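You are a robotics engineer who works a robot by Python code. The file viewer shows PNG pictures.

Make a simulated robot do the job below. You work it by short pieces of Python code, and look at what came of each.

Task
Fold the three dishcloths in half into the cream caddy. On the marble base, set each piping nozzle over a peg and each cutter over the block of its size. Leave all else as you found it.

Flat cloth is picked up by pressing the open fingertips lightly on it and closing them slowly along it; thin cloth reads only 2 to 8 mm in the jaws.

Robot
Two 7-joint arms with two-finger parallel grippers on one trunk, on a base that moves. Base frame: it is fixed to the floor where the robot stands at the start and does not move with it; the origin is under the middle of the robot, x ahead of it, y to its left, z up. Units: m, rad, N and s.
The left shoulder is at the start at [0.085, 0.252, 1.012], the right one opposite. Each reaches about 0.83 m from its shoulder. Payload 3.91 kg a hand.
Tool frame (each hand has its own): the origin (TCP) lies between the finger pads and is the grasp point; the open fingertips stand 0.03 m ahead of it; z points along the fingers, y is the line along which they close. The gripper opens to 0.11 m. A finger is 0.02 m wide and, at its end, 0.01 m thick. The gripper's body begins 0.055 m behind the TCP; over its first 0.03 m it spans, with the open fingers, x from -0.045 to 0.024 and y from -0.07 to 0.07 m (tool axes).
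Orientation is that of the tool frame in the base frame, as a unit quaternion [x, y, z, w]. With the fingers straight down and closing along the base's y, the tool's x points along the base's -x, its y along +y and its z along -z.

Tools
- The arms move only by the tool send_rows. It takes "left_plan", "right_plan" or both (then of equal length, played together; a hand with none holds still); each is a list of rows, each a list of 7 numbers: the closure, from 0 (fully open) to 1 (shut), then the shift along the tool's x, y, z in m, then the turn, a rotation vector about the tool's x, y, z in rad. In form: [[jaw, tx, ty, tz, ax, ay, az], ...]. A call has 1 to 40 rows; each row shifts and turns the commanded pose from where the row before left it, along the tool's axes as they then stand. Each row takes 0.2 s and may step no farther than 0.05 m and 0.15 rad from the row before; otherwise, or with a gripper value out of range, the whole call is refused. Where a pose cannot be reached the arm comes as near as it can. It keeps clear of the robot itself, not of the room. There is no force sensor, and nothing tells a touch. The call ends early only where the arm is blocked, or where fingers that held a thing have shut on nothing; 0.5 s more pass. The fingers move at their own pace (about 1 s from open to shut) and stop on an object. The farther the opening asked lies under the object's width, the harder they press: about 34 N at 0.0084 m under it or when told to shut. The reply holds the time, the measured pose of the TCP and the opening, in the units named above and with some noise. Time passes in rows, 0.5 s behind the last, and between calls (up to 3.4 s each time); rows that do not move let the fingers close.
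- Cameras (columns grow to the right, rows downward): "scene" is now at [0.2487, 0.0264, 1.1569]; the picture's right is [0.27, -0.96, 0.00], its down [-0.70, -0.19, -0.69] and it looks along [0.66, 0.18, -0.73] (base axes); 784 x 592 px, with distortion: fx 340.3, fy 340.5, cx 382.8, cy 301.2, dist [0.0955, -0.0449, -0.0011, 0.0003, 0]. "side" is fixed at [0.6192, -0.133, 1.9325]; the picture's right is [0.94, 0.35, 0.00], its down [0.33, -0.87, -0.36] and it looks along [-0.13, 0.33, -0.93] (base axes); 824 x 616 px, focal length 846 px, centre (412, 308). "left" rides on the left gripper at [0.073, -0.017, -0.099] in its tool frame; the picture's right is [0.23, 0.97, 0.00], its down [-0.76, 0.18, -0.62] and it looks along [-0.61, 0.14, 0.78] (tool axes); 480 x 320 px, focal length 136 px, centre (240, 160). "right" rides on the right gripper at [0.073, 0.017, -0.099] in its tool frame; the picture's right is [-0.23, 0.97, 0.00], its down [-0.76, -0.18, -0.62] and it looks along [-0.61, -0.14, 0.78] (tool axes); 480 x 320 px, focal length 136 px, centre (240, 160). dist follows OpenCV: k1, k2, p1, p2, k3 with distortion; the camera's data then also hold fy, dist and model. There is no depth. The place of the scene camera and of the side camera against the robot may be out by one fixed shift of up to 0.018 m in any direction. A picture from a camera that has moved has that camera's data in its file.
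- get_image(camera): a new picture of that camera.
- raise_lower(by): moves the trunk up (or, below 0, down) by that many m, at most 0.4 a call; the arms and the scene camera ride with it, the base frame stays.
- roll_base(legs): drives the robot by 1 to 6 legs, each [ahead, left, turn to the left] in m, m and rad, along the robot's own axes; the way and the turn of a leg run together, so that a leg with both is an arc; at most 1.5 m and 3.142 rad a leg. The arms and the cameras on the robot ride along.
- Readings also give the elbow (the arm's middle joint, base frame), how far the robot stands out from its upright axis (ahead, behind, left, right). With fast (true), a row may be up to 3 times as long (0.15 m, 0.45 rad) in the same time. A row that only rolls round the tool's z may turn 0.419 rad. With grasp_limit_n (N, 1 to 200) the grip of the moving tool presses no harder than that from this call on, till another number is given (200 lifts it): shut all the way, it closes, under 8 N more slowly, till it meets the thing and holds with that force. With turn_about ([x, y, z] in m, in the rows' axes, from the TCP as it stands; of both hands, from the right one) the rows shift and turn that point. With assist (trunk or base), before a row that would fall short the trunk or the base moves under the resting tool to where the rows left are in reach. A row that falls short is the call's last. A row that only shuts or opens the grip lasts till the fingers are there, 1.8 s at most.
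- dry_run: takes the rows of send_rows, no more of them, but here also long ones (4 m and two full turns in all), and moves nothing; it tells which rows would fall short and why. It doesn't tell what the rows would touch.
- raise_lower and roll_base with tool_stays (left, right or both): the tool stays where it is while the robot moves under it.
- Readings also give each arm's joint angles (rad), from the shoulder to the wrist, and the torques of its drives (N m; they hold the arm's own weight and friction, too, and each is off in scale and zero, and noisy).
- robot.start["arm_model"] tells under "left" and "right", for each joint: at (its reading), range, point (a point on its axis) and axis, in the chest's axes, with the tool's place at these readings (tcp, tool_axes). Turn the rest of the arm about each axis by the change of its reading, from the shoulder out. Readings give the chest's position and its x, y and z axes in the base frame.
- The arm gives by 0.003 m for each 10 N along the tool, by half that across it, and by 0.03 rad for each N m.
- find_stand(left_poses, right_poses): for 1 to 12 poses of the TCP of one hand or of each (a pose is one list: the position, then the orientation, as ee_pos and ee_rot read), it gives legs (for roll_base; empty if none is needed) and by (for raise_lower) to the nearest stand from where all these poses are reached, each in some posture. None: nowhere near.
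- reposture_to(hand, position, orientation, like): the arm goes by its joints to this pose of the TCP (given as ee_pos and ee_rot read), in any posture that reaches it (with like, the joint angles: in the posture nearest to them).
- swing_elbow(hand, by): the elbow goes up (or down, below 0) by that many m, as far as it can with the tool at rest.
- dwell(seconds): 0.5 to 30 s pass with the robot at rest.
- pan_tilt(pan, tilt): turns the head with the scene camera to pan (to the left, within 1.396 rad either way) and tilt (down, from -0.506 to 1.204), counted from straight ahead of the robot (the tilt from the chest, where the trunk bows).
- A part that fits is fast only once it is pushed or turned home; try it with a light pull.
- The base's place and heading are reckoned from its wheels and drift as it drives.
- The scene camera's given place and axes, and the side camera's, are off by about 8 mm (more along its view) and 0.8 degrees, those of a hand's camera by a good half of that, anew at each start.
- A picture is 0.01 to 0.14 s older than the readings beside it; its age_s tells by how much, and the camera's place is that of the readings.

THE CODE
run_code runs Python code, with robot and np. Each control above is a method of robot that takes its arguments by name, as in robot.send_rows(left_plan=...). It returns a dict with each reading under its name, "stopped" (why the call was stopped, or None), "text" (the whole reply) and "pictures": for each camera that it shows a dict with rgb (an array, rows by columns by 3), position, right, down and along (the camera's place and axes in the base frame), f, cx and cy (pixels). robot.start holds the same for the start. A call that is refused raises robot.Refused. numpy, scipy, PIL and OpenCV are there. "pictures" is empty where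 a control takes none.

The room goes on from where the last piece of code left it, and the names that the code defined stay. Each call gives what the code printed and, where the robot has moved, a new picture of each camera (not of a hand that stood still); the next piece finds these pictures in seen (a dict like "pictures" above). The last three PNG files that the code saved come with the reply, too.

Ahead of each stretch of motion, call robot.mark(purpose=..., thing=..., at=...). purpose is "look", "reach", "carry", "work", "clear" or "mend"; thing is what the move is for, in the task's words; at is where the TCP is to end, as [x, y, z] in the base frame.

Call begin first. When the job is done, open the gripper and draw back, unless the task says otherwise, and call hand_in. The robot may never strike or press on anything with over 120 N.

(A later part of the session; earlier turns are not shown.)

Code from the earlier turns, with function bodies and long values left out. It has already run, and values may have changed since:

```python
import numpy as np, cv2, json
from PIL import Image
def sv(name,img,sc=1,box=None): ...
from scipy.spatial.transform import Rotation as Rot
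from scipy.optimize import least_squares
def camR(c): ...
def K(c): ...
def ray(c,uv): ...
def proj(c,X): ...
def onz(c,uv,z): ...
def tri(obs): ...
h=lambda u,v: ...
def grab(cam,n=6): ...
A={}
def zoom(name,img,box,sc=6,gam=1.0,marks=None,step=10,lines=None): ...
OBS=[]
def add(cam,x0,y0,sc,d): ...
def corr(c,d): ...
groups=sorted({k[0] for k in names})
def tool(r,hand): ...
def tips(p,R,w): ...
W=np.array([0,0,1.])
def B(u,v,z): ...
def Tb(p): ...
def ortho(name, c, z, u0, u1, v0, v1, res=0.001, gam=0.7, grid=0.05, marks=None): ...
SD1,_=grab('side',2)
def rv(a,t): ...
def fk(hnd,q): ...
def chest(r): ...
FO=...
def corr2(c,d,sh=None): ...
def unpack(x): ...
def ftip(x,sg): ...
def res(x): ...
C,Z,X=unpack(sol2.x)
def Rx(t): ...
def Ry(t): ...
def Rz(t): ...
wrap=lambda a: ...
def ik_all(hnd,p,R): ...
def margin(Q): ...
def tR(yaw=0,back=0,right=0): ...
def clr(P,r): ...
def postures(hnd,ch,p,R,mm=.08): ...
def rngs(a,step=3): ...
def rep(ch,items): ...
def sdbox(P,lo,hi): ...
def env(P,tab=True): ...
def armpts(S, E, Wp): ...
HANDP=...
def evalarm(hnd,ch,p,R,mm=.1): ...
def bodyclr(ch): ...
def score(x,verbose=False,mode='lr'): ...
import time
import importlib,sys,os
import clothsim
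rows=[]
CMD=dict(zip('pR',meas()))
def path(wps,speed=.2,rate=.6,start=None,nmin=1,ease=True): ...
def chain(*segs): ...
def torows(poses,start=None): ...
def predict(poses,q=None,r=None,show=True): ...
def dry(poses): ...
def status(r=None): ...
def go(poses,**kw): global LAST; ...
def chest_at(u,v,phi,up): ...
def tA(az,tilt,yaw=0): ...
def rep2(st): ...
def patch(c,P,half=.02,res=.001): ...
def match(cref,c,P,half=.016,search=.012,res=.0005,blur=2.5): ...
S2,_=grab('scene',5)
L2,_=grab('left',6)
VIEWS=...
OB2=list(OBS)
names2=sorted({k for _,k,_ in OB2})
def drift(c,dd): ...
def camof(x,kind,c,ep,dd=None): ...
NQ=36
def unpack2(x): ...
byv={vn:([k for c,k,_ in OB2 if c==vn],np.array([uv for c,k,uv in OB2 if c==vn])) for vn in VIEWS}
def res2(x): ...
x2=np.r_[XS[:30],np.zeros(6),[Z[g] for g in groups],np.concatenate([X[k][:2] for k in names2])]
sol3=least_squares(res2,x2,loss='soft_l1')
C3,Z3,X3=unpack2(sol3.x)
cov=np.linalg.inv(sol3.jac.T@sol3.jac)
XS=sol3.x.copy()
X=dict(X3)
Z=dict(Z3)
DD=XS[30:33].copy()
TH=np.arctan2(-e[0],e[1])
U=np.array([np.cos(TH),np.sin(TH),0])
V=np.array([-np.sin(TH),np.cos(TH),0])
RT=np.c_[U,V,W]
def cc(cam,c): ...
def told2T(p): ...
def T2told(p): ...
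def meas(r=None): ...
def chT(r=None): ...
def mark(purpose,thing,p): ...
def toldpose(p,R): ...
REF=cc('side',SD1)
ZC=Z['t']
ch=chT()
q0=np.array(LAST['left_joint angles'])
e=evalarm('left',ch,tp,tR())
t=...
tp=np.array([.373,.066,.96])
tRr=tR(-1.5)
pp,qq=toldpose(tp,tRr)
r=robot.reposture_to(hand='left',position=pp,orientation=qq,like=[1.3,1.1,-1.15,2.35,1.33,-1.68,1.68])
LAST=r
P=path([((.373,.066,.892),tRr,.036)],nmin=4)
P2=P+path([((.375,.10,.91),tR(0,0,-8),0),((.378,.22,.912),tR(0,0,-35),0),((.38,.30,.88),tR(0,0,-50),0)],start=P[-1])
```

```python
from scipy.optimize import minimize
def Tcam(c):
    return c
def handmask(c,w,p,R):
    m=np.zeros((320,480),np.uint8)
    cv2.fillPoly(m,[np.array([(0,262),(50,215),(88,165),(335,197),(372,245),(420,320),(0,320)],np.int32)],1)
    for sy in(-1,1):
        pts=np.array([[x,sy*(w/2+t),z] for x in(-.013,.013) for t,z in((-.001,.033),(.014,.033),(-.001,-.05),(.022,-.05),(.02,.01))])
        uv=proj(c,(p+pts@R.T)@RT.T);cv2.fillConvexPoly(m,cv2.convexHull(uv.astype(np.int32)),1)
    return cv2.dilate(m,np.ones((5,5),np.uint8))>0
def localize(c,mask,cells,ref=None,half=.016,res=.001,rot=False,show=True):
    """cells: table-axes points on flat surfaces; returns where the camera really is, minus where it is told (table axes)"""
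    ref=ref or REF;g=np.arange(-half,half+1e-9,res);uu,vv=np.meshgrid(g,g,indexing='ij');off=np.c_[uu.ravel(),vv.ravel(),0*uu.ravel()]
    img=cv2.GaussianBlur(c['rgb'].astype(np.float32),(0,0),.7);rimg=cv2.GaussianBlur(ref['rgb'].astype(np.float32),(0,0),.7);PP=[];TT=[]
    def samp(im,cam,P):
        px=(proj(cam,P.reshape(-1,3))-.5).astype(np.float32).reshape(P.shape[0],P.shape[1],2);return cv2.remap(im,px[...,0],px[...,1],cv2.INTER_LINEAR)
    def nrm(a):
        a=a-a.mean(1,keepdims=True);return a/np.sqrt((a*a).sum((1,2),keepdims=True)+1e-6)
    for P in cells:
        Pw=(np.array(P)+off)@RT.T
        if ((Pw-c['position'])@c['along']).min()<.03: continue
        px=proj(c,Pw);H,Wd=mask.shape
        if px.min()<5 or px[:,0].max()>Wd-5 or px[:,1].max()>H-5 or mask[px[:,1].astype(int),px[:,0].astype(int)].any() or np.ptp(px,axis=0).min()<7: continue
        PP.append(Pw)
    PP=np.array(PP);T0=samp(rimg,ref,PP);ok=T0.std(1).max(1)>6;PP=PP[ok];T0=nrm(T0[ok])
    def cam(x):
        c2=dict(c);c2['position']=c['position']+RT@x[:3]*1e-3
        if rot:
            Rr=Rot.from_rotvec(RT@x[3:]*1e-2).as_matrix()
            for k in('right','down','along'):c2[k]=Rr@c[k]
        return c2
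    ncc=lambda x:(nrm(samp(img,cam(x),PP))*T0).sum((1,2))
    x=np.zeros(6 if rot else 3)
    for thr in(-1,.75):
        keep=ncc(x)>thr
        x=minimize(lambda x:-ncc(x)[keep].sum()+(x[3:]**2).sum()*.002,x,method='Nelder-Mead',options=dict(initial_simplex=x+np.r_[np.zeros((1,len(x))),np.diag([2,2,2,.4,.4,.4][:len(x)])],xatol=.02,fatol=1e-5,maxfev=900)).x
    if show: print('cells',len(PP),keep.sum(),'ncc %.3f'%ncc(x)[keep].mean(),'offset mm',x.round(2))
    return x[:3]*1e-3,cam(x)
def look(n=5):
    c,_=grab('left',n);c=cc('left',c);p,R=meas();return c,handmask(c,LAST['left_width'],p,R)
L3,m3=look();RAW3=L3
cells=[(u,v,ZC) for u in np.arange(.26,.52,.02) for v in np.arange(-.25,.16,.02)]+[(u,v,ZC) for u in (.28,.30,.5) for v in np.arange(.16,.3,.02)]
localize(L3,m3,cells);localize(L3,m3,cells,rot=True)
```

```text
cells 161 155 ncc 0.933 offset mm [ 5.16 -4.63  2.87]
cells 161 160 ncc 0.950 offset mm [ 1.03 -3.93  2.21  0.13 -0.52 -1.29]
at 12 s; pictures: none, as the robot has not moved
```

```python
mark('reach','blue dishcloth',(.371,.070,.878))
tRr=tR(-1)
go(chain(([((.371,.070,.887),tRr,.036)],dict(speed=.12,nmin=4)),([((.371,.070,.881),tRr,.036)],dict(nmin=2))))
L4,m4=look()
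cells=[(u,v,ZC) for u in np.arange(.26,.52,.015) for v in np.arange(-.2,.16,.015)]
localize(L4,m4,cells,half=.012);localize(L4,m4,cells,half=.012,rot=True)
zoom('a.png',L4['rgb'],(120,60,360,220),6,.6)
```

```text
t 14.2 stopped None p [0.3707 0.0701 0.8812] err mm [-0.3  0.1  0.2] rot err [-0.    -0.004  0.001] w 0.0358
  q [1.133, 1.094, -1.281, 2.288, 1.084, -1.504, 1.665] tau [9.86, 4.98, 6.15, 3.33, -0.07, 0.04, 0.01] E [0.374 0.381 1.106] chest [-0.0234, -0.013, 1.2237] base [-0.0361, -0.0083, -0.309]
cells 94 92 ncc 0.949 offset mm [ 0.28 -6.13  4.26]
cells 94 93 ncc 0.956 offset mm [ 1.34 -5.78  3.26 -0.1  -0.26 -0.97]
at 14 s; pictures: scene, left, side, a.png
```

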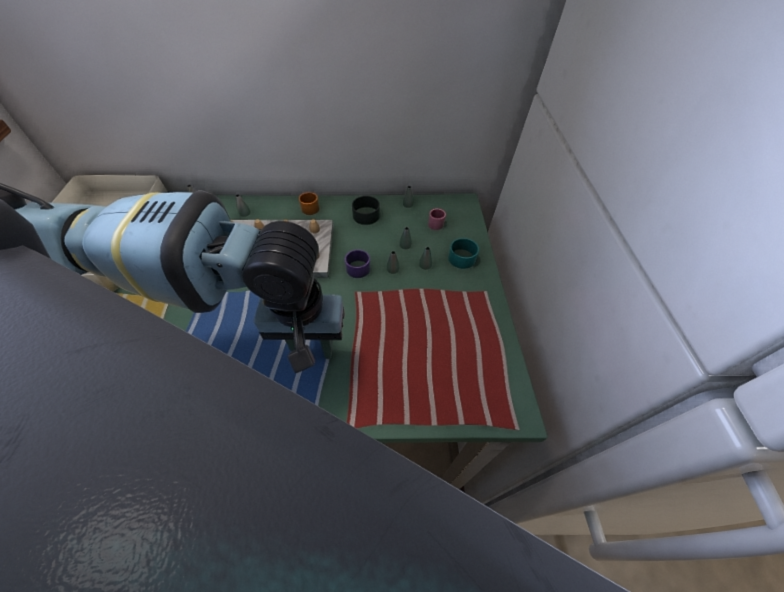

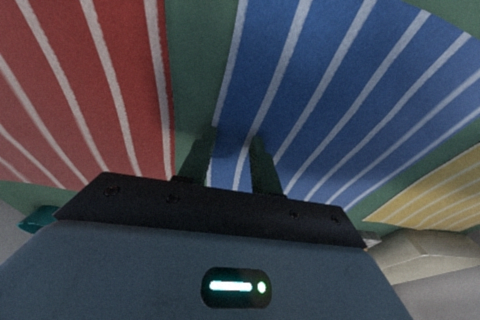

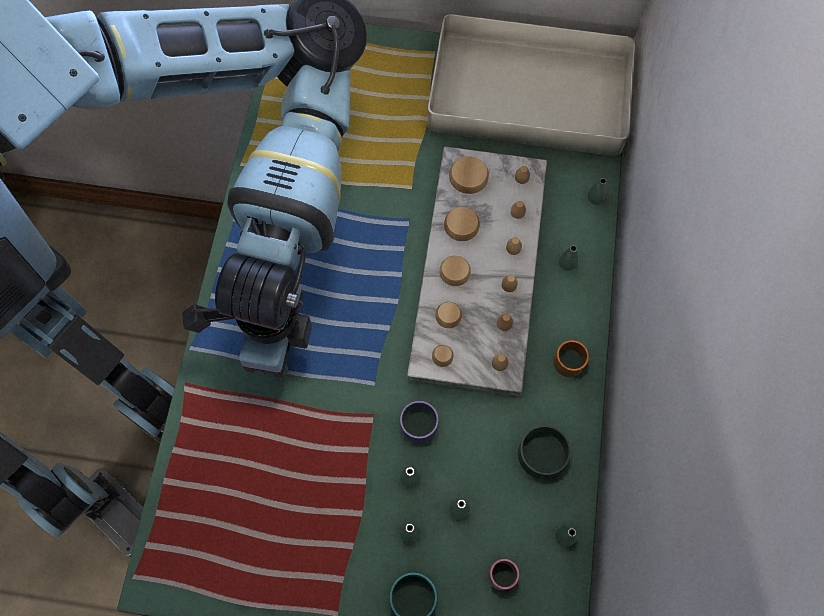

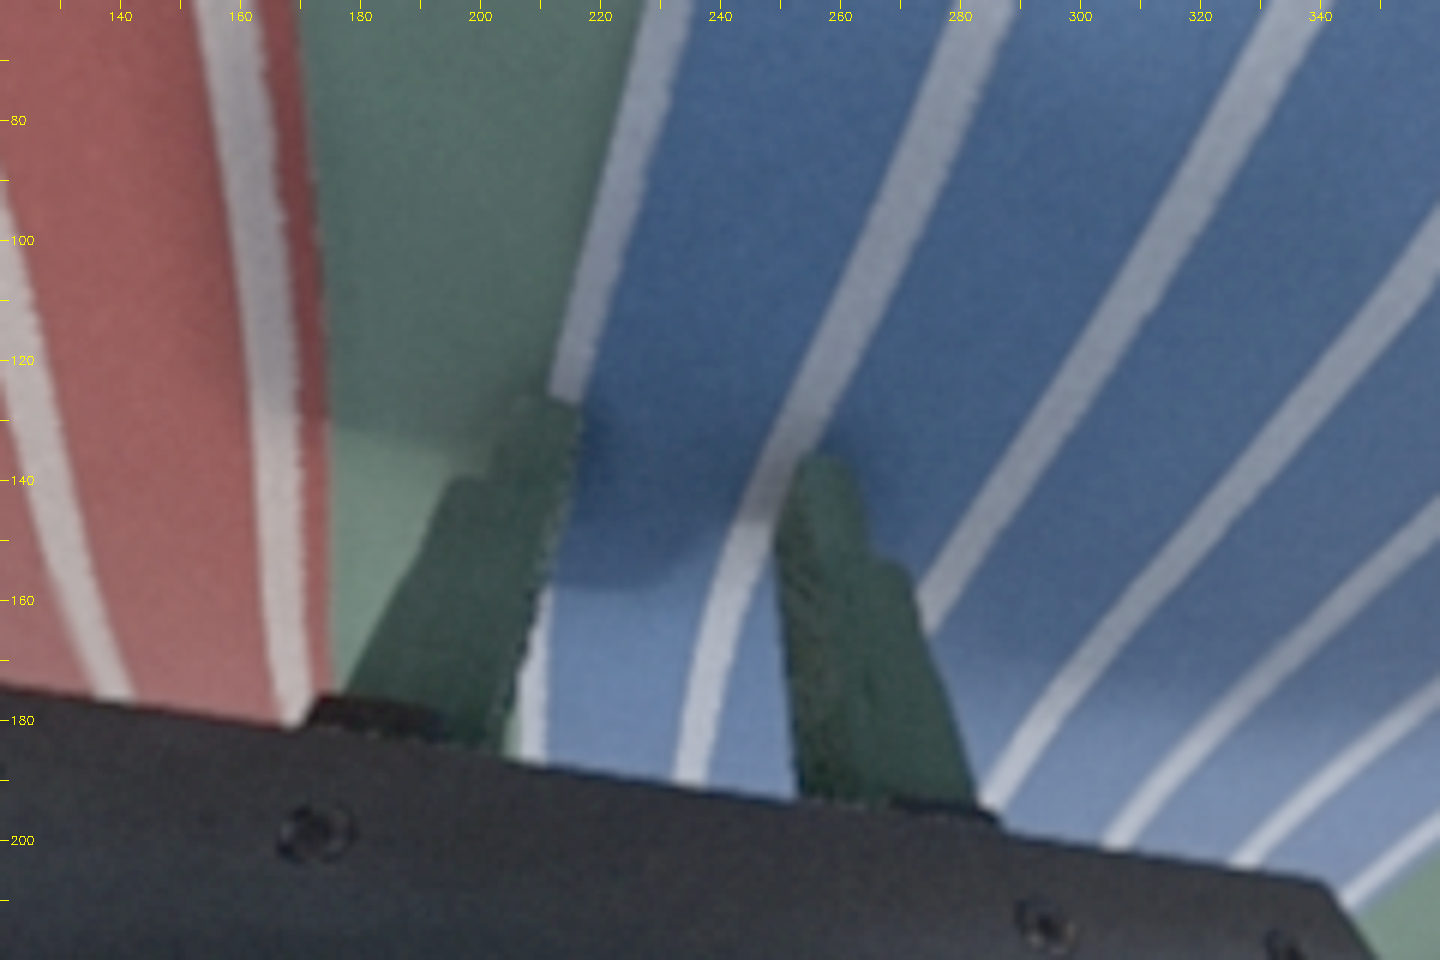

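```python
def force(r,r0):
    cp,cR=chT(r);pp,RR,P,Ax=fk('left',r['left_joint angles']);J=np.r_[np.cross(Ax,pp-P).T,Ax.T]
    dt=np.array(r['left_joint torques'])-np.array(r0['left_joint torques']);F=np.linalg.lstsq(J[:3].T,-dt,rcond=None)[0];return (cR@F).round(1)
r0=LAST
go(path([((.371,.073,.8755),tRr,.036)],nmin=3));print(force(LAST,r0))
```

```text
t 14.9 stopped None p [0.3704 0.0712 0.8777] err mm [-0.6 -1.8  2.2] rot err [-0.005 -0.006 -0.001] w 0.0362
  q [1.122, 1.101, -1.283, 2.285, 1.075, -1.487, 1.658] tau [7.05, 7.42, 3.96, 2.18, -0.03, -0.67, 0.05] E [0.372 0.384 1.106] chest [-0.0237, -0.0136, 1.224] base [-0.0362, -0.0084, -0.309]
[ 0.2 -6.   5.2]
at 15 s; pictures: scene, left, side
```

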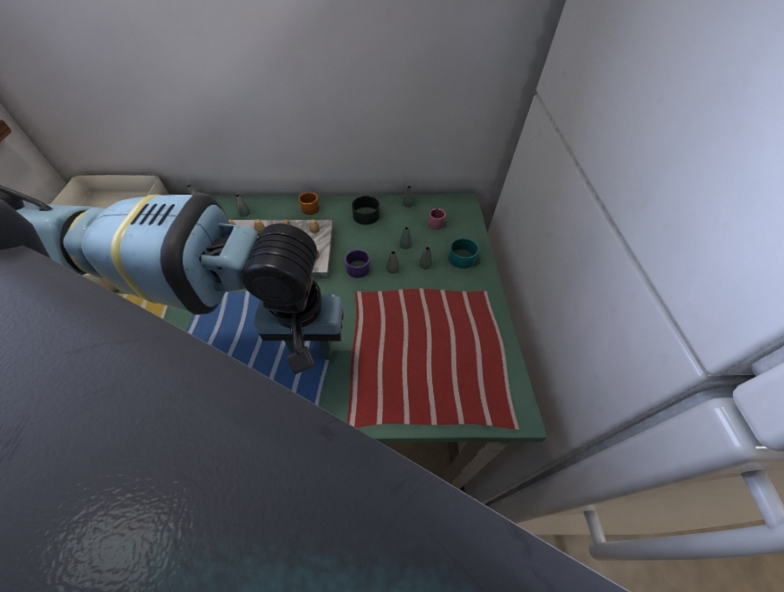

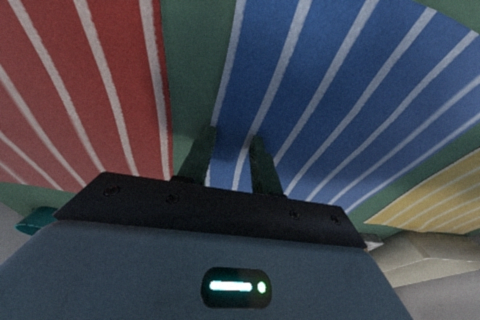

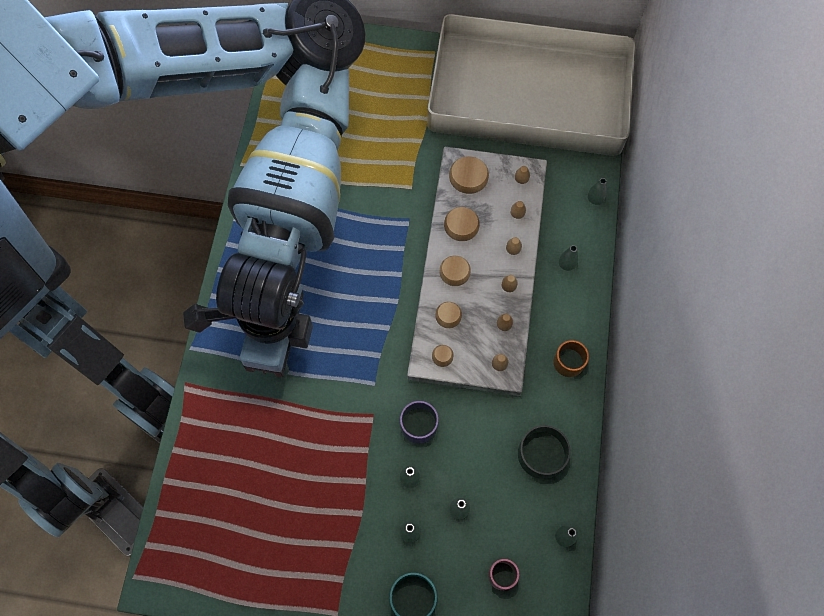

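```python
mark('work','blue dishcloth',(.371,.073,.878))
def pinch(w0,step=.005):
    ws=list(np.arange(w0-step,.0105,-step))+[0,0]
    return [(CMD['p'].copy(),CMD['R'].copy(),float(w)) for w in ws]
go(pinch(.036));print(force(LAST,r0))
L5,m5=look(4)
zoom('a.png',L5['rgb'],(120,60,360,220),6,.6)
```

```text
t 22.3 stopped None p [0.3704 0.0713 0.8778] err mm [-0.6 -1.7  2.3] rot err [-0.005 -0.006 -0.001] w 0.0016
  q [1.122, 1.101, -1.283, 2.286, 1.073, -1.489, 1.658] tau [7.63, 7.09, 4.04, 2.02, 0.02, -0.73, 0.01] E [0.372 0.384 1.106] chest [-0.0235, -0.0135, 1.2238] base [-0.0361, -0.0084, -0.309]
[-0.3 -5.2  5.1]
at 22 s; pictures: scene, left, side, a.png
```

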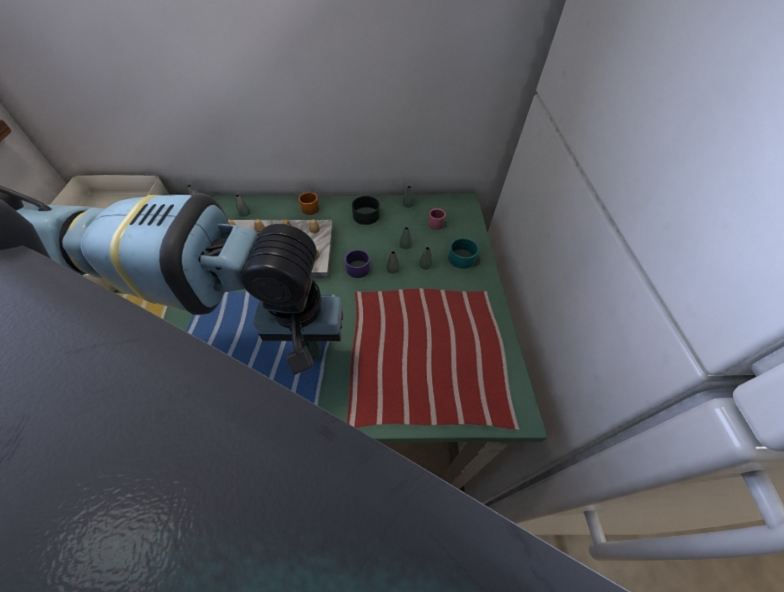

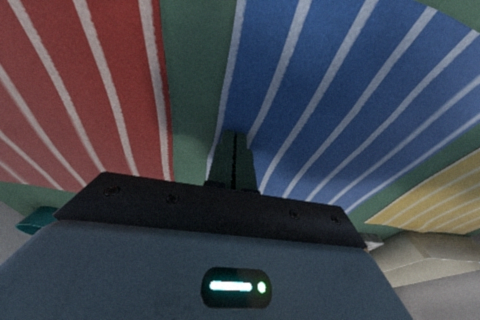

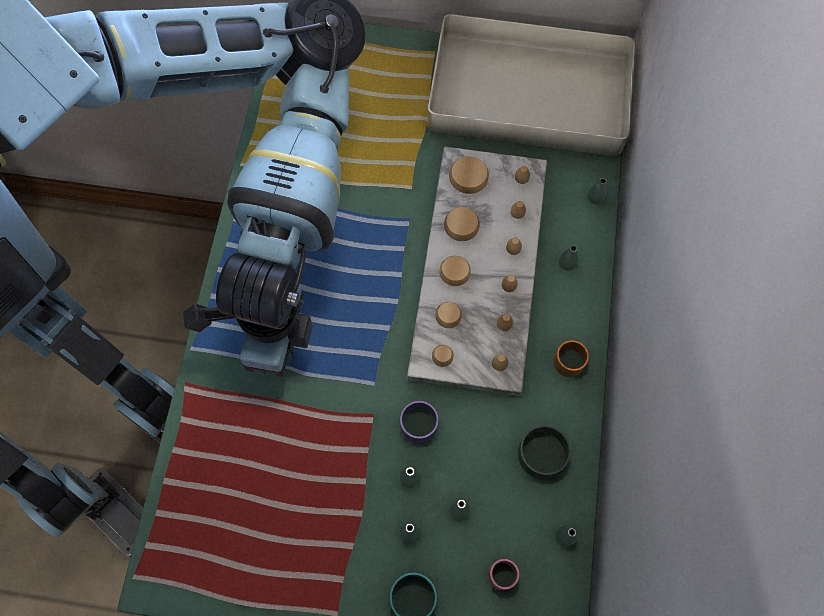

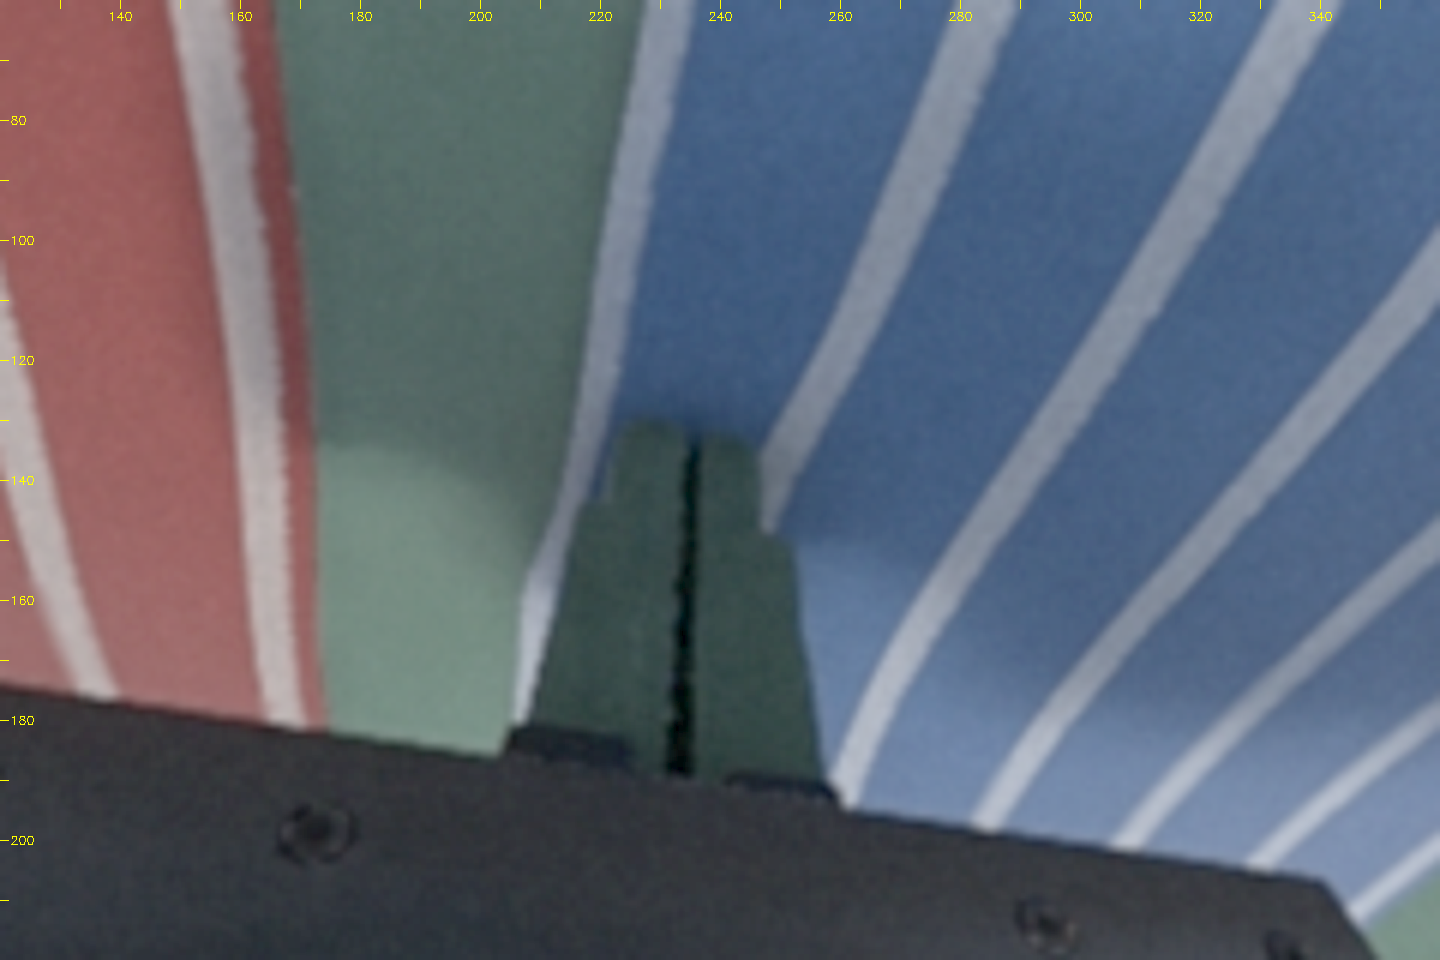

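```python
mark('work','blue dishcloth',(.378,.27,.885))
go(path([((.371,.074,.888),tRr,0),((.372,.090,.908),tR(-1,0,-4),0)],speed=.06))
L6,m6=look(4);SDx,_=grab('side',3);Sx,_=grab('scene',3)
zoom('a.png',L6['rgb'],(100,0,480,220),4,.6)
zoom('b.png',SDx['rgb'],(170,170,430,410),5,.7)
zoom('c.png',Sx['rgb'],(170,270,370,430),6,.6)
```

```text
t 23.6 stopped None p [0.3722 0.0891 0.9083] err mm [ 0.2 -0.9  0.3] rot err [0.004 0.004 0.001] w 0.001
  q [1.131, 1.223, -1.222, 2.363, 1.157, -1.429, 1.614] tau [8.84, 7.01, 6.83, 3.1, 0.09, 0.15, 0.01] E [0.36  0.413 1.132] chest [-0.0234, -0.013, 1.2237] base [-0.0361, -0.0083, -0.309]
at 24 s; pictures: scene, left, side, a.png, b.png, c.png
```

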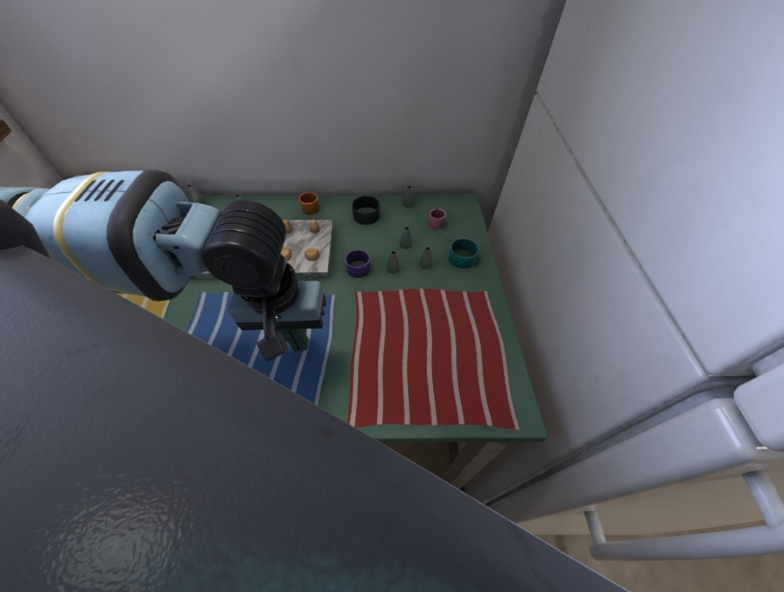

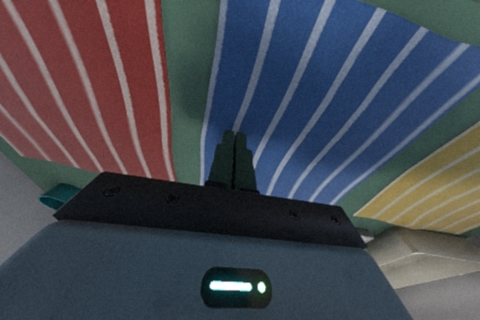

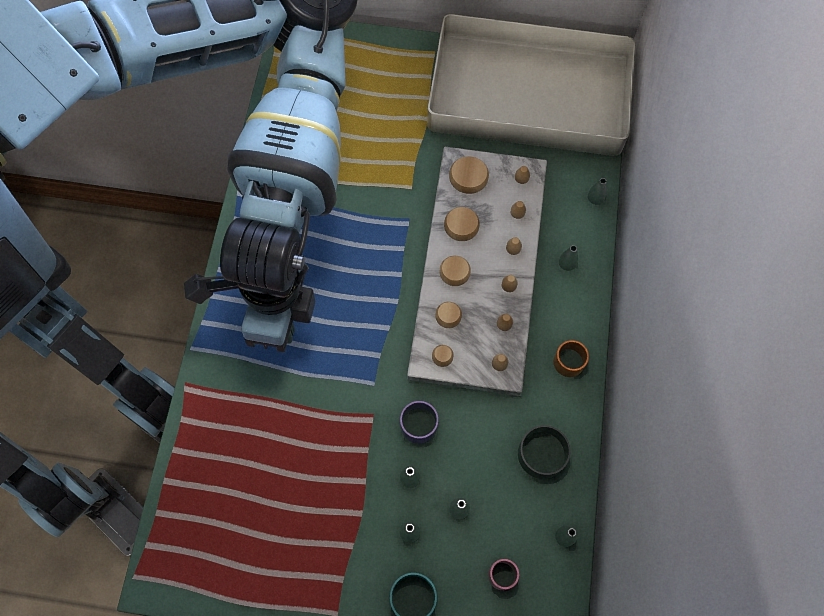

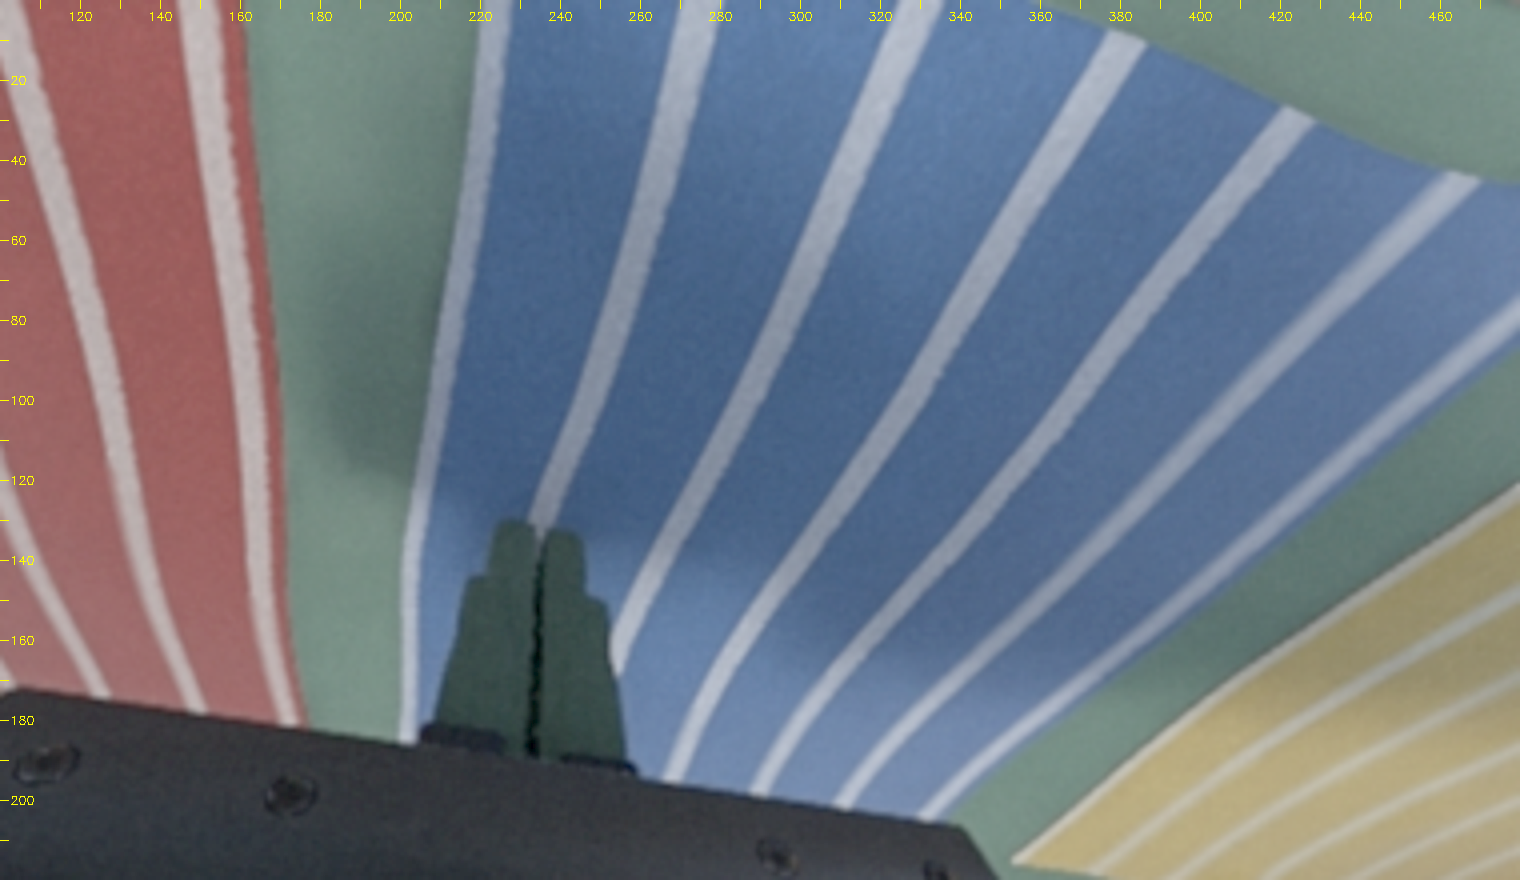

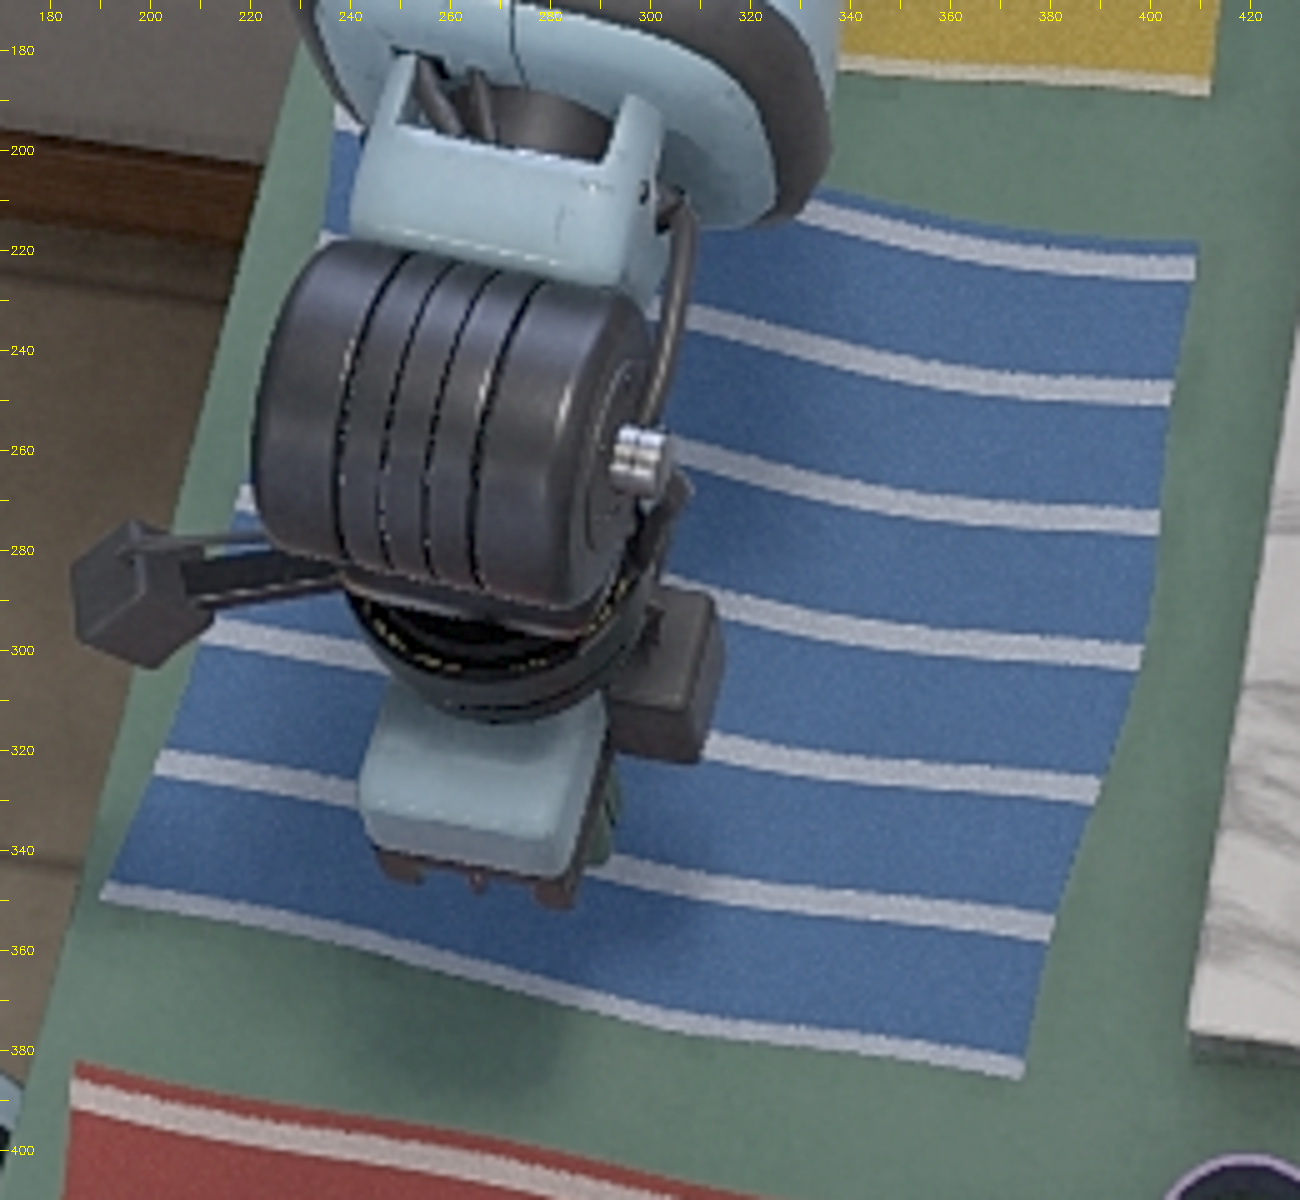

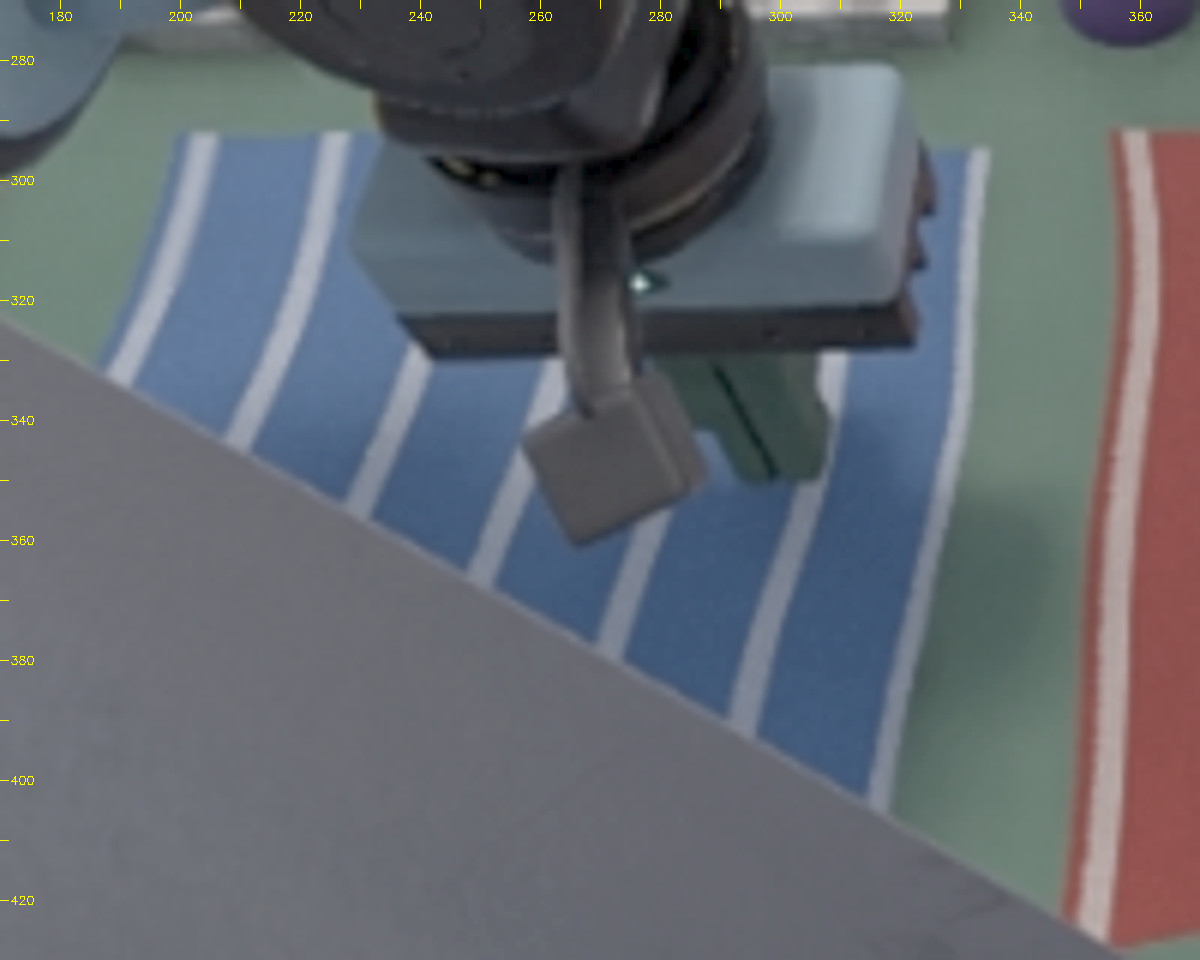

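```python
mark('mend','blue dishcloth',(.371,.073,.877))
w0=.066
P=chain(([((.371,.076,.898),tRr,w0),((.371,.073,.884),tRr,w0)],dict(speed=.05,nmin=3)),([((.371,.073,.8765),tRr,w0)],dict(nmin=3)))
go(P);r1=LAST
L7,m7=look(3)
def sweep(w0,w1,dirn,frac=1.,step=.005):
    p0=CMD['p'].copy();n=int(np.ceil((w0-w1)/step));out=[]
    for k in range(1,n+1):
        w=w0+(w1-w0)*k/n;out.append((p0+np.array(dirn)*(w0-w)/2*frac,CMD['R'].copy(),w))
    return out
mark('work','blue dishcloth',(.371,.104,.877))
go(sweep(w0,0,(0,1,0)))
L8,m8=look(4)
Image.fromarray(np.vstack([zoom(None,L7['rgb'],(120,70,360,200),5,.6),zoom(None,L8['rgb'],(120,70,360,200),5,.6)])).save('a.png')
```

```text
t 25.5 stopped None p [0.3712 0.0728 0.8778] err mm [ 0.2 -0.2  1.3] rot err [0.004 0.002 0.001] w 0.0666
  q [1.138, 1.101, -1.299, 2.279, 1.086, -1.489, 1.656] tau [9.93, 4.96, 5.89, 2.77, 0.14, -0.01, 0.07] E [0.373 0.383 1.108] chest [-0.0236, -0.0131, 1.2239] base [-0.0361, -0.0083, -0.309]
t 28.5 stopped None p [0.3717 0.1043 0.8782] err mm [ 0.7 -1.7  1.7] rot err [-0.003 -0.006 -0.001] w 0.0099
  q [1.101, 1.218, -1.292, 2.325, 1.079, -1.422, 1.609] tau [6.78, 8.32, 4.51, 2.24, 0.06, -0.9, 0.01] E [0.358 0.412 1.126] chest [-0.0236, -0.0135, 1.2239] base [-0.0361, -0.0084, -0.309]
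at 29 s; pictures: scene, left, side, a.png
```

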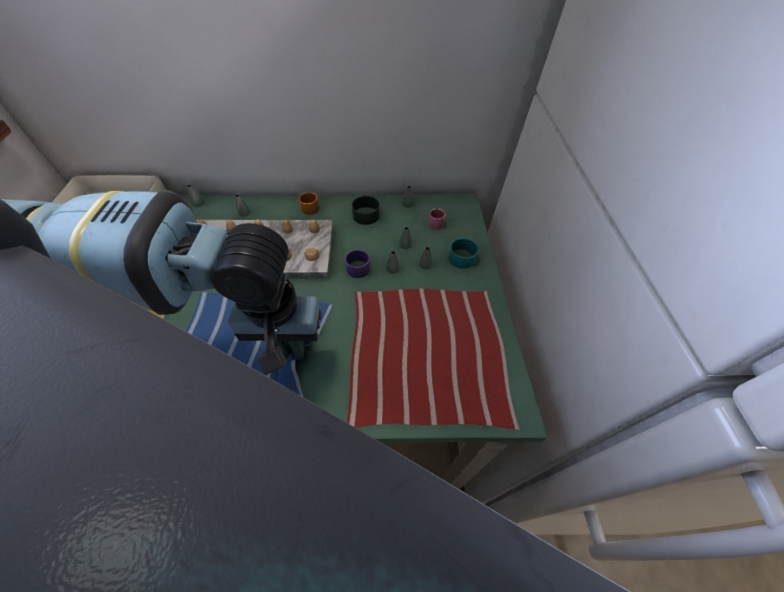

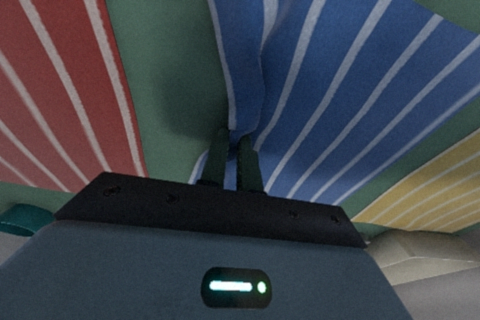

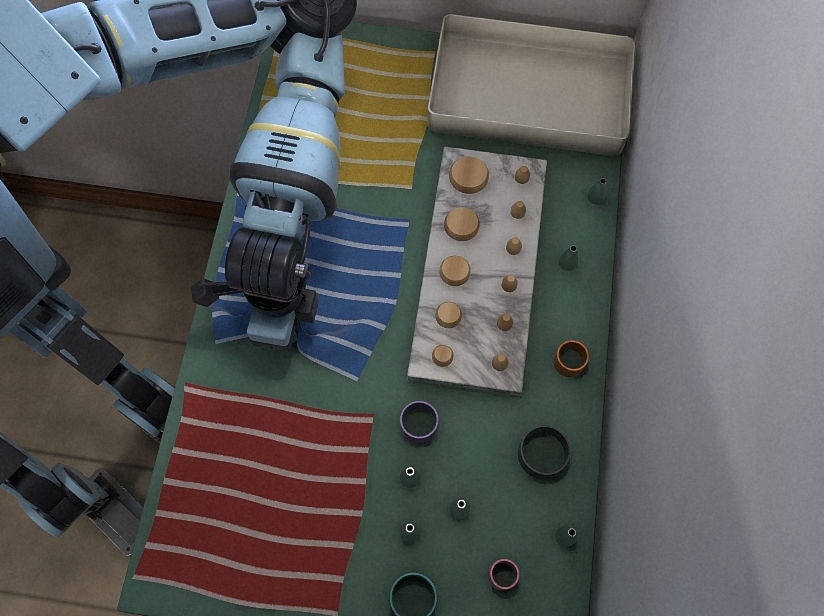

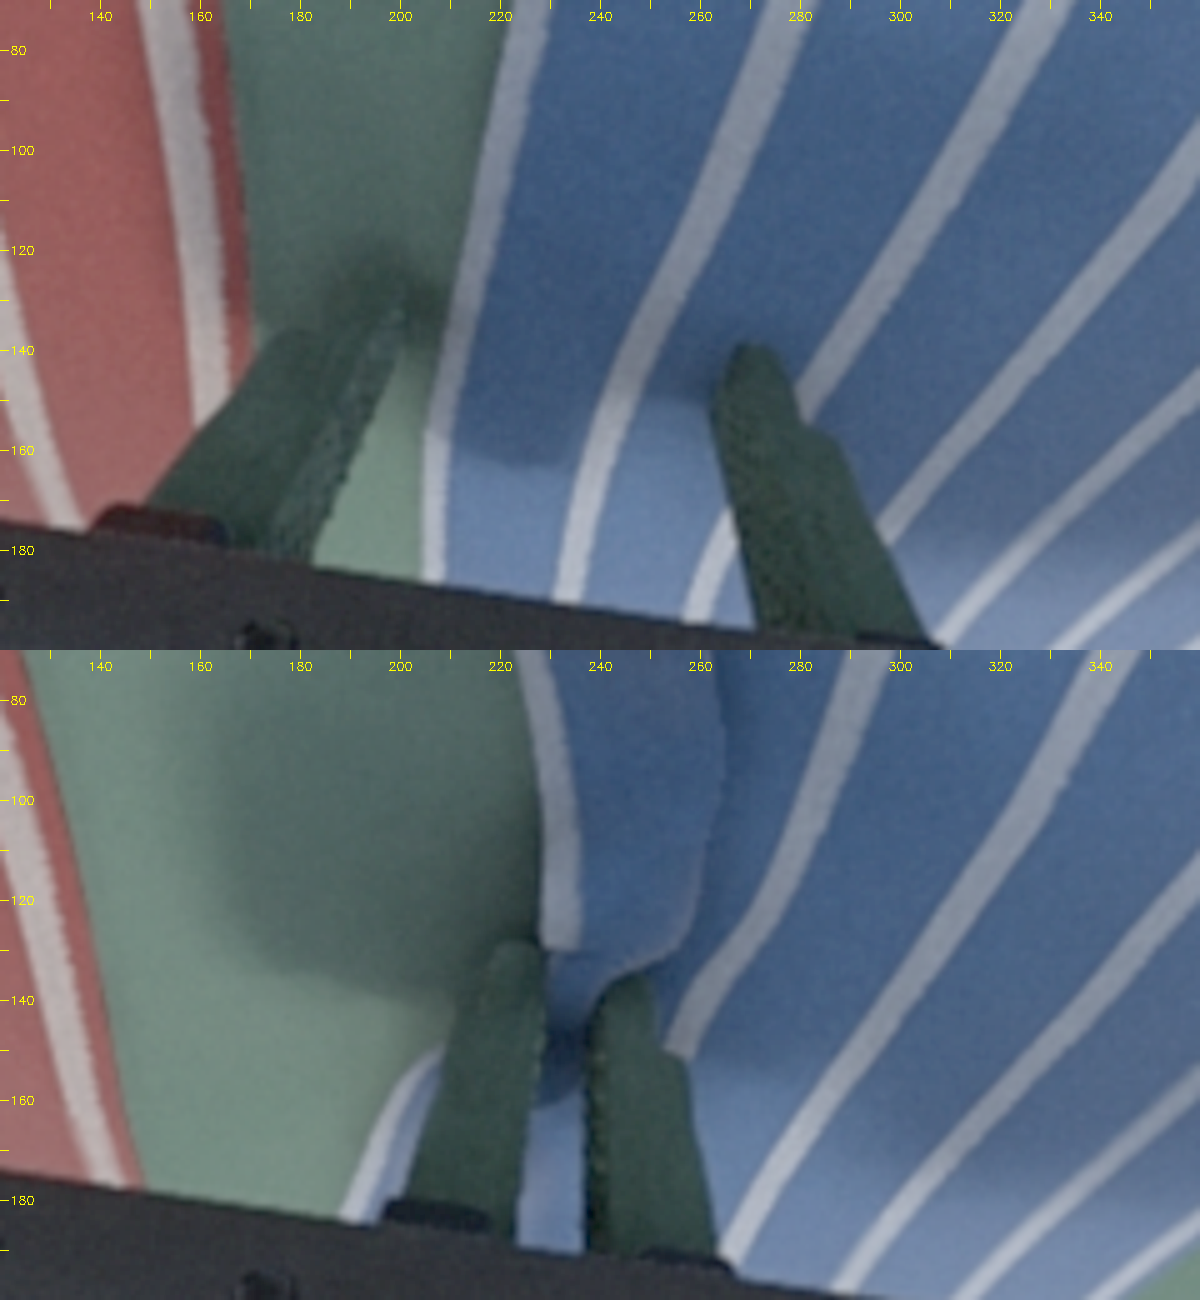

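```python
def shot(cam,n=3): 
    c,_=grab(cam,n);return cc(cam,c)
SDx=shot('side')
ortho('a.png',SDx,ZC,.22,.54,-.02,.34,.0004)
zoom('b.png',L8['rgb'],(100,0,480,220),4,.6)
```

```text
at 29 s; pictures: a.png, b.png
```

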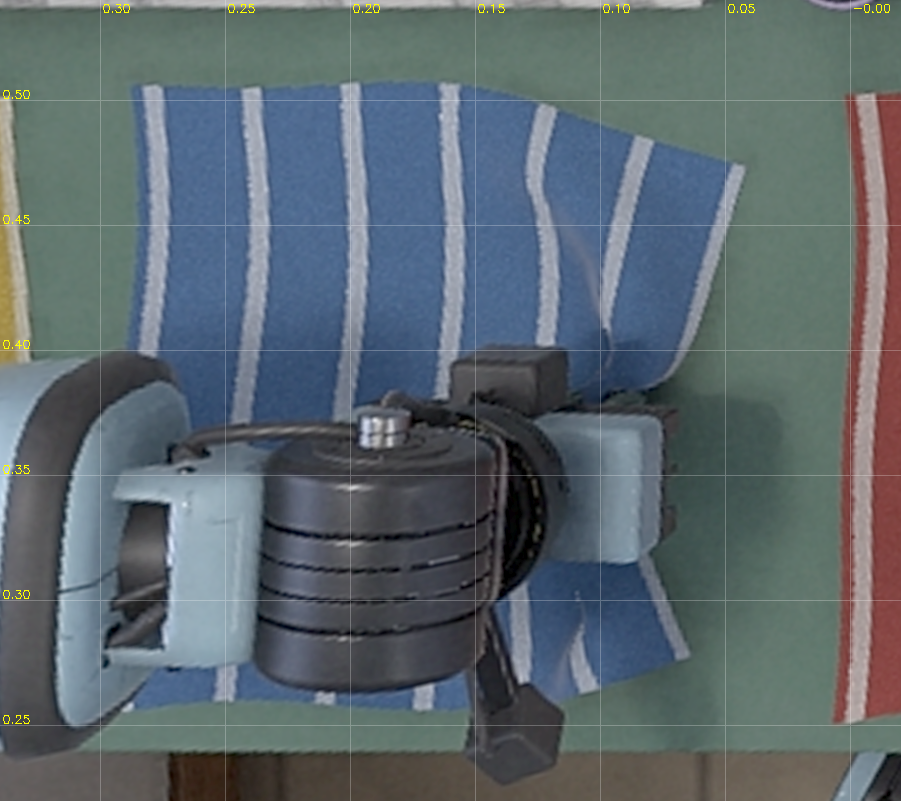

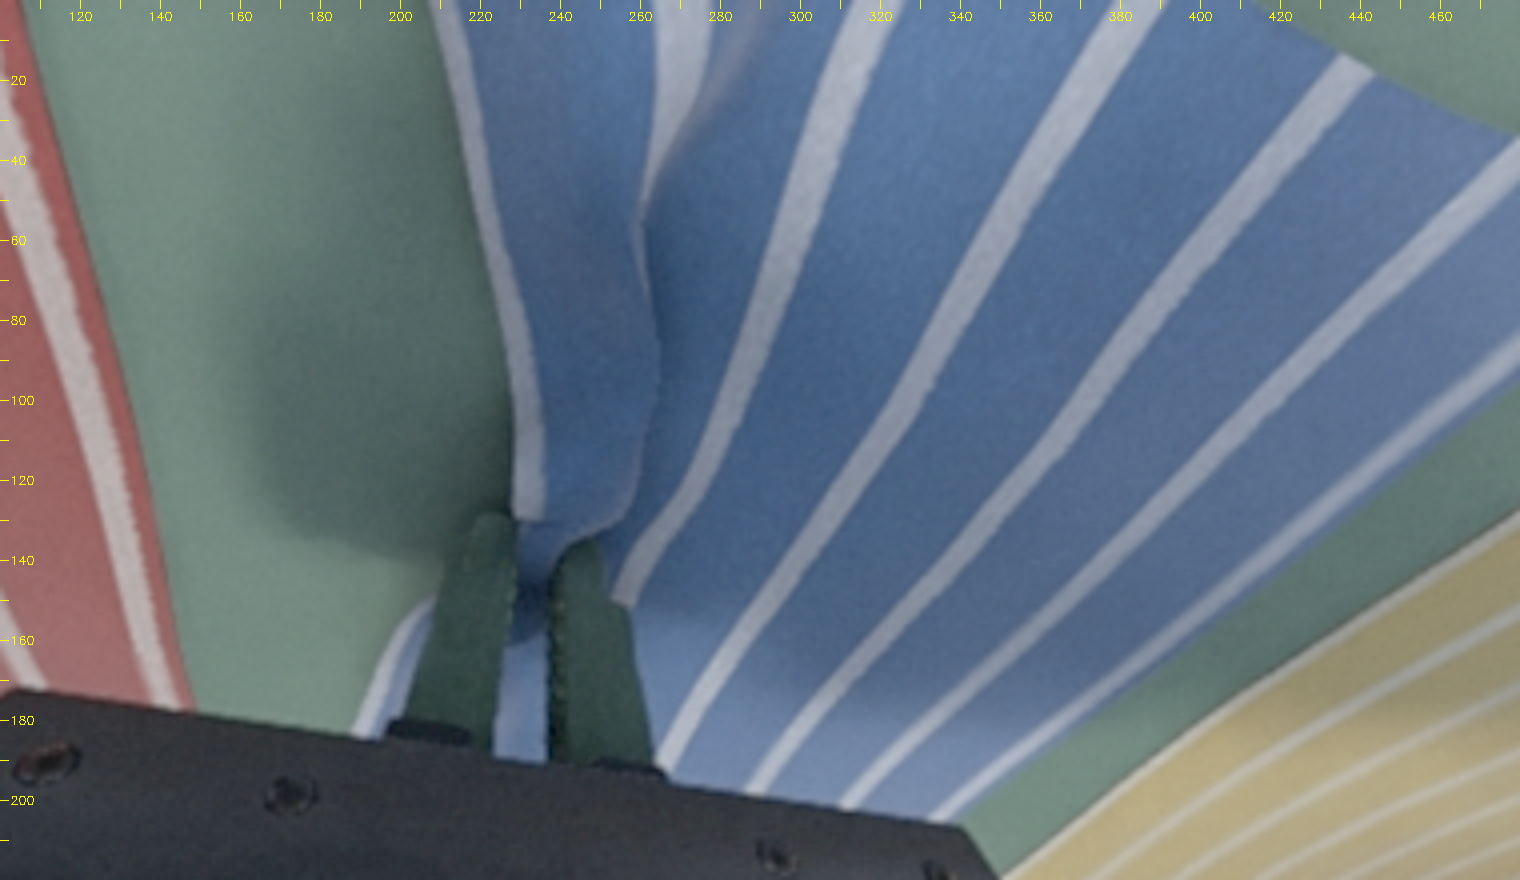

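```python
src2=open('clothsim.py').read()
src2=src2.replace("pen=np.minimum(S.th-d*sg,2e-4)","pen=np.minimum(S.th-d*sg,4e-4)").replace("(b.min(1)>-.1)","(b.min(1)>-.15)")
src2=src2.replace("col=np.array((90,130,240) if nn[t,2]>0 else (240,200,90))*sh","col=np.array((90,130,240) if nn[t,2]>0 else (240,200,90))*sh*(1 if int((S.x0[S.T[t],1].mean()+.125)/S.h)%3 else .8)")
src2+='''
def pinched(c,shear,mu=.8,muc=.6,span=4,row=None,seed=0,n=17):
    S=Cloth(n=n,c=c,shear=shear,mu=mu,muc=muc,th=.005);r=n//2 if row is None else row
    rng=np.random.default_rng(seed);S.x[:,2]+=rng.random(n*n)*1e-4
    idx=[S.id[r,0],S.id[r,span]];d=span*S.h-.008
    S.v[S.id[r-1:r+2,1:span].ravel(),2]=.3
    S.move(idx,lambda p0,t:p0+np.array([[0,d*t,0],[0,0,0]]),1.0)
    S.grip=[S.id[r,k] for k in range(span+1) if k in(0,span) or abs(S.x[S.id[r,k],1]-S.x[idx[0],1]-.004)<.012]
    return S
'''
open('clothsim.py','w').write(src2);importlib.reload(clothsim)
t=time.time();rows=[]
for c in (.004,.007,.011,.016):
    row=[]
    for sh in (.001,.01,.1,1):
        S=clothsim.pinched(c,sh);row.append(S.draw(260));print(c,sh,(S.x[S.id[-1,0]]-S.x0[S.id[-1,0]]).round(3),(S.x[S.id[-1,8]]-S.x0[S.id[-1,8]]).round(3),S.x[:,2].max().round(3),len(S.grip))
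    rows.append(np.hstack(row))
print(time.time()-t);Image.fromarray(np.vstack(rows)).save('a.png')
```

```text
Traceback (most recent call last):
  File "code34", line 15, in <module>
    open('clothsim.py','w').write(src2);importlib.reload(clothsim)
                                        ~~~~~~~~~~~~~~~~^^^^^^^^^^
ImportError: module clothsim not in sys.modules
at 29 s; pictures: none, as the robot has not moved
```

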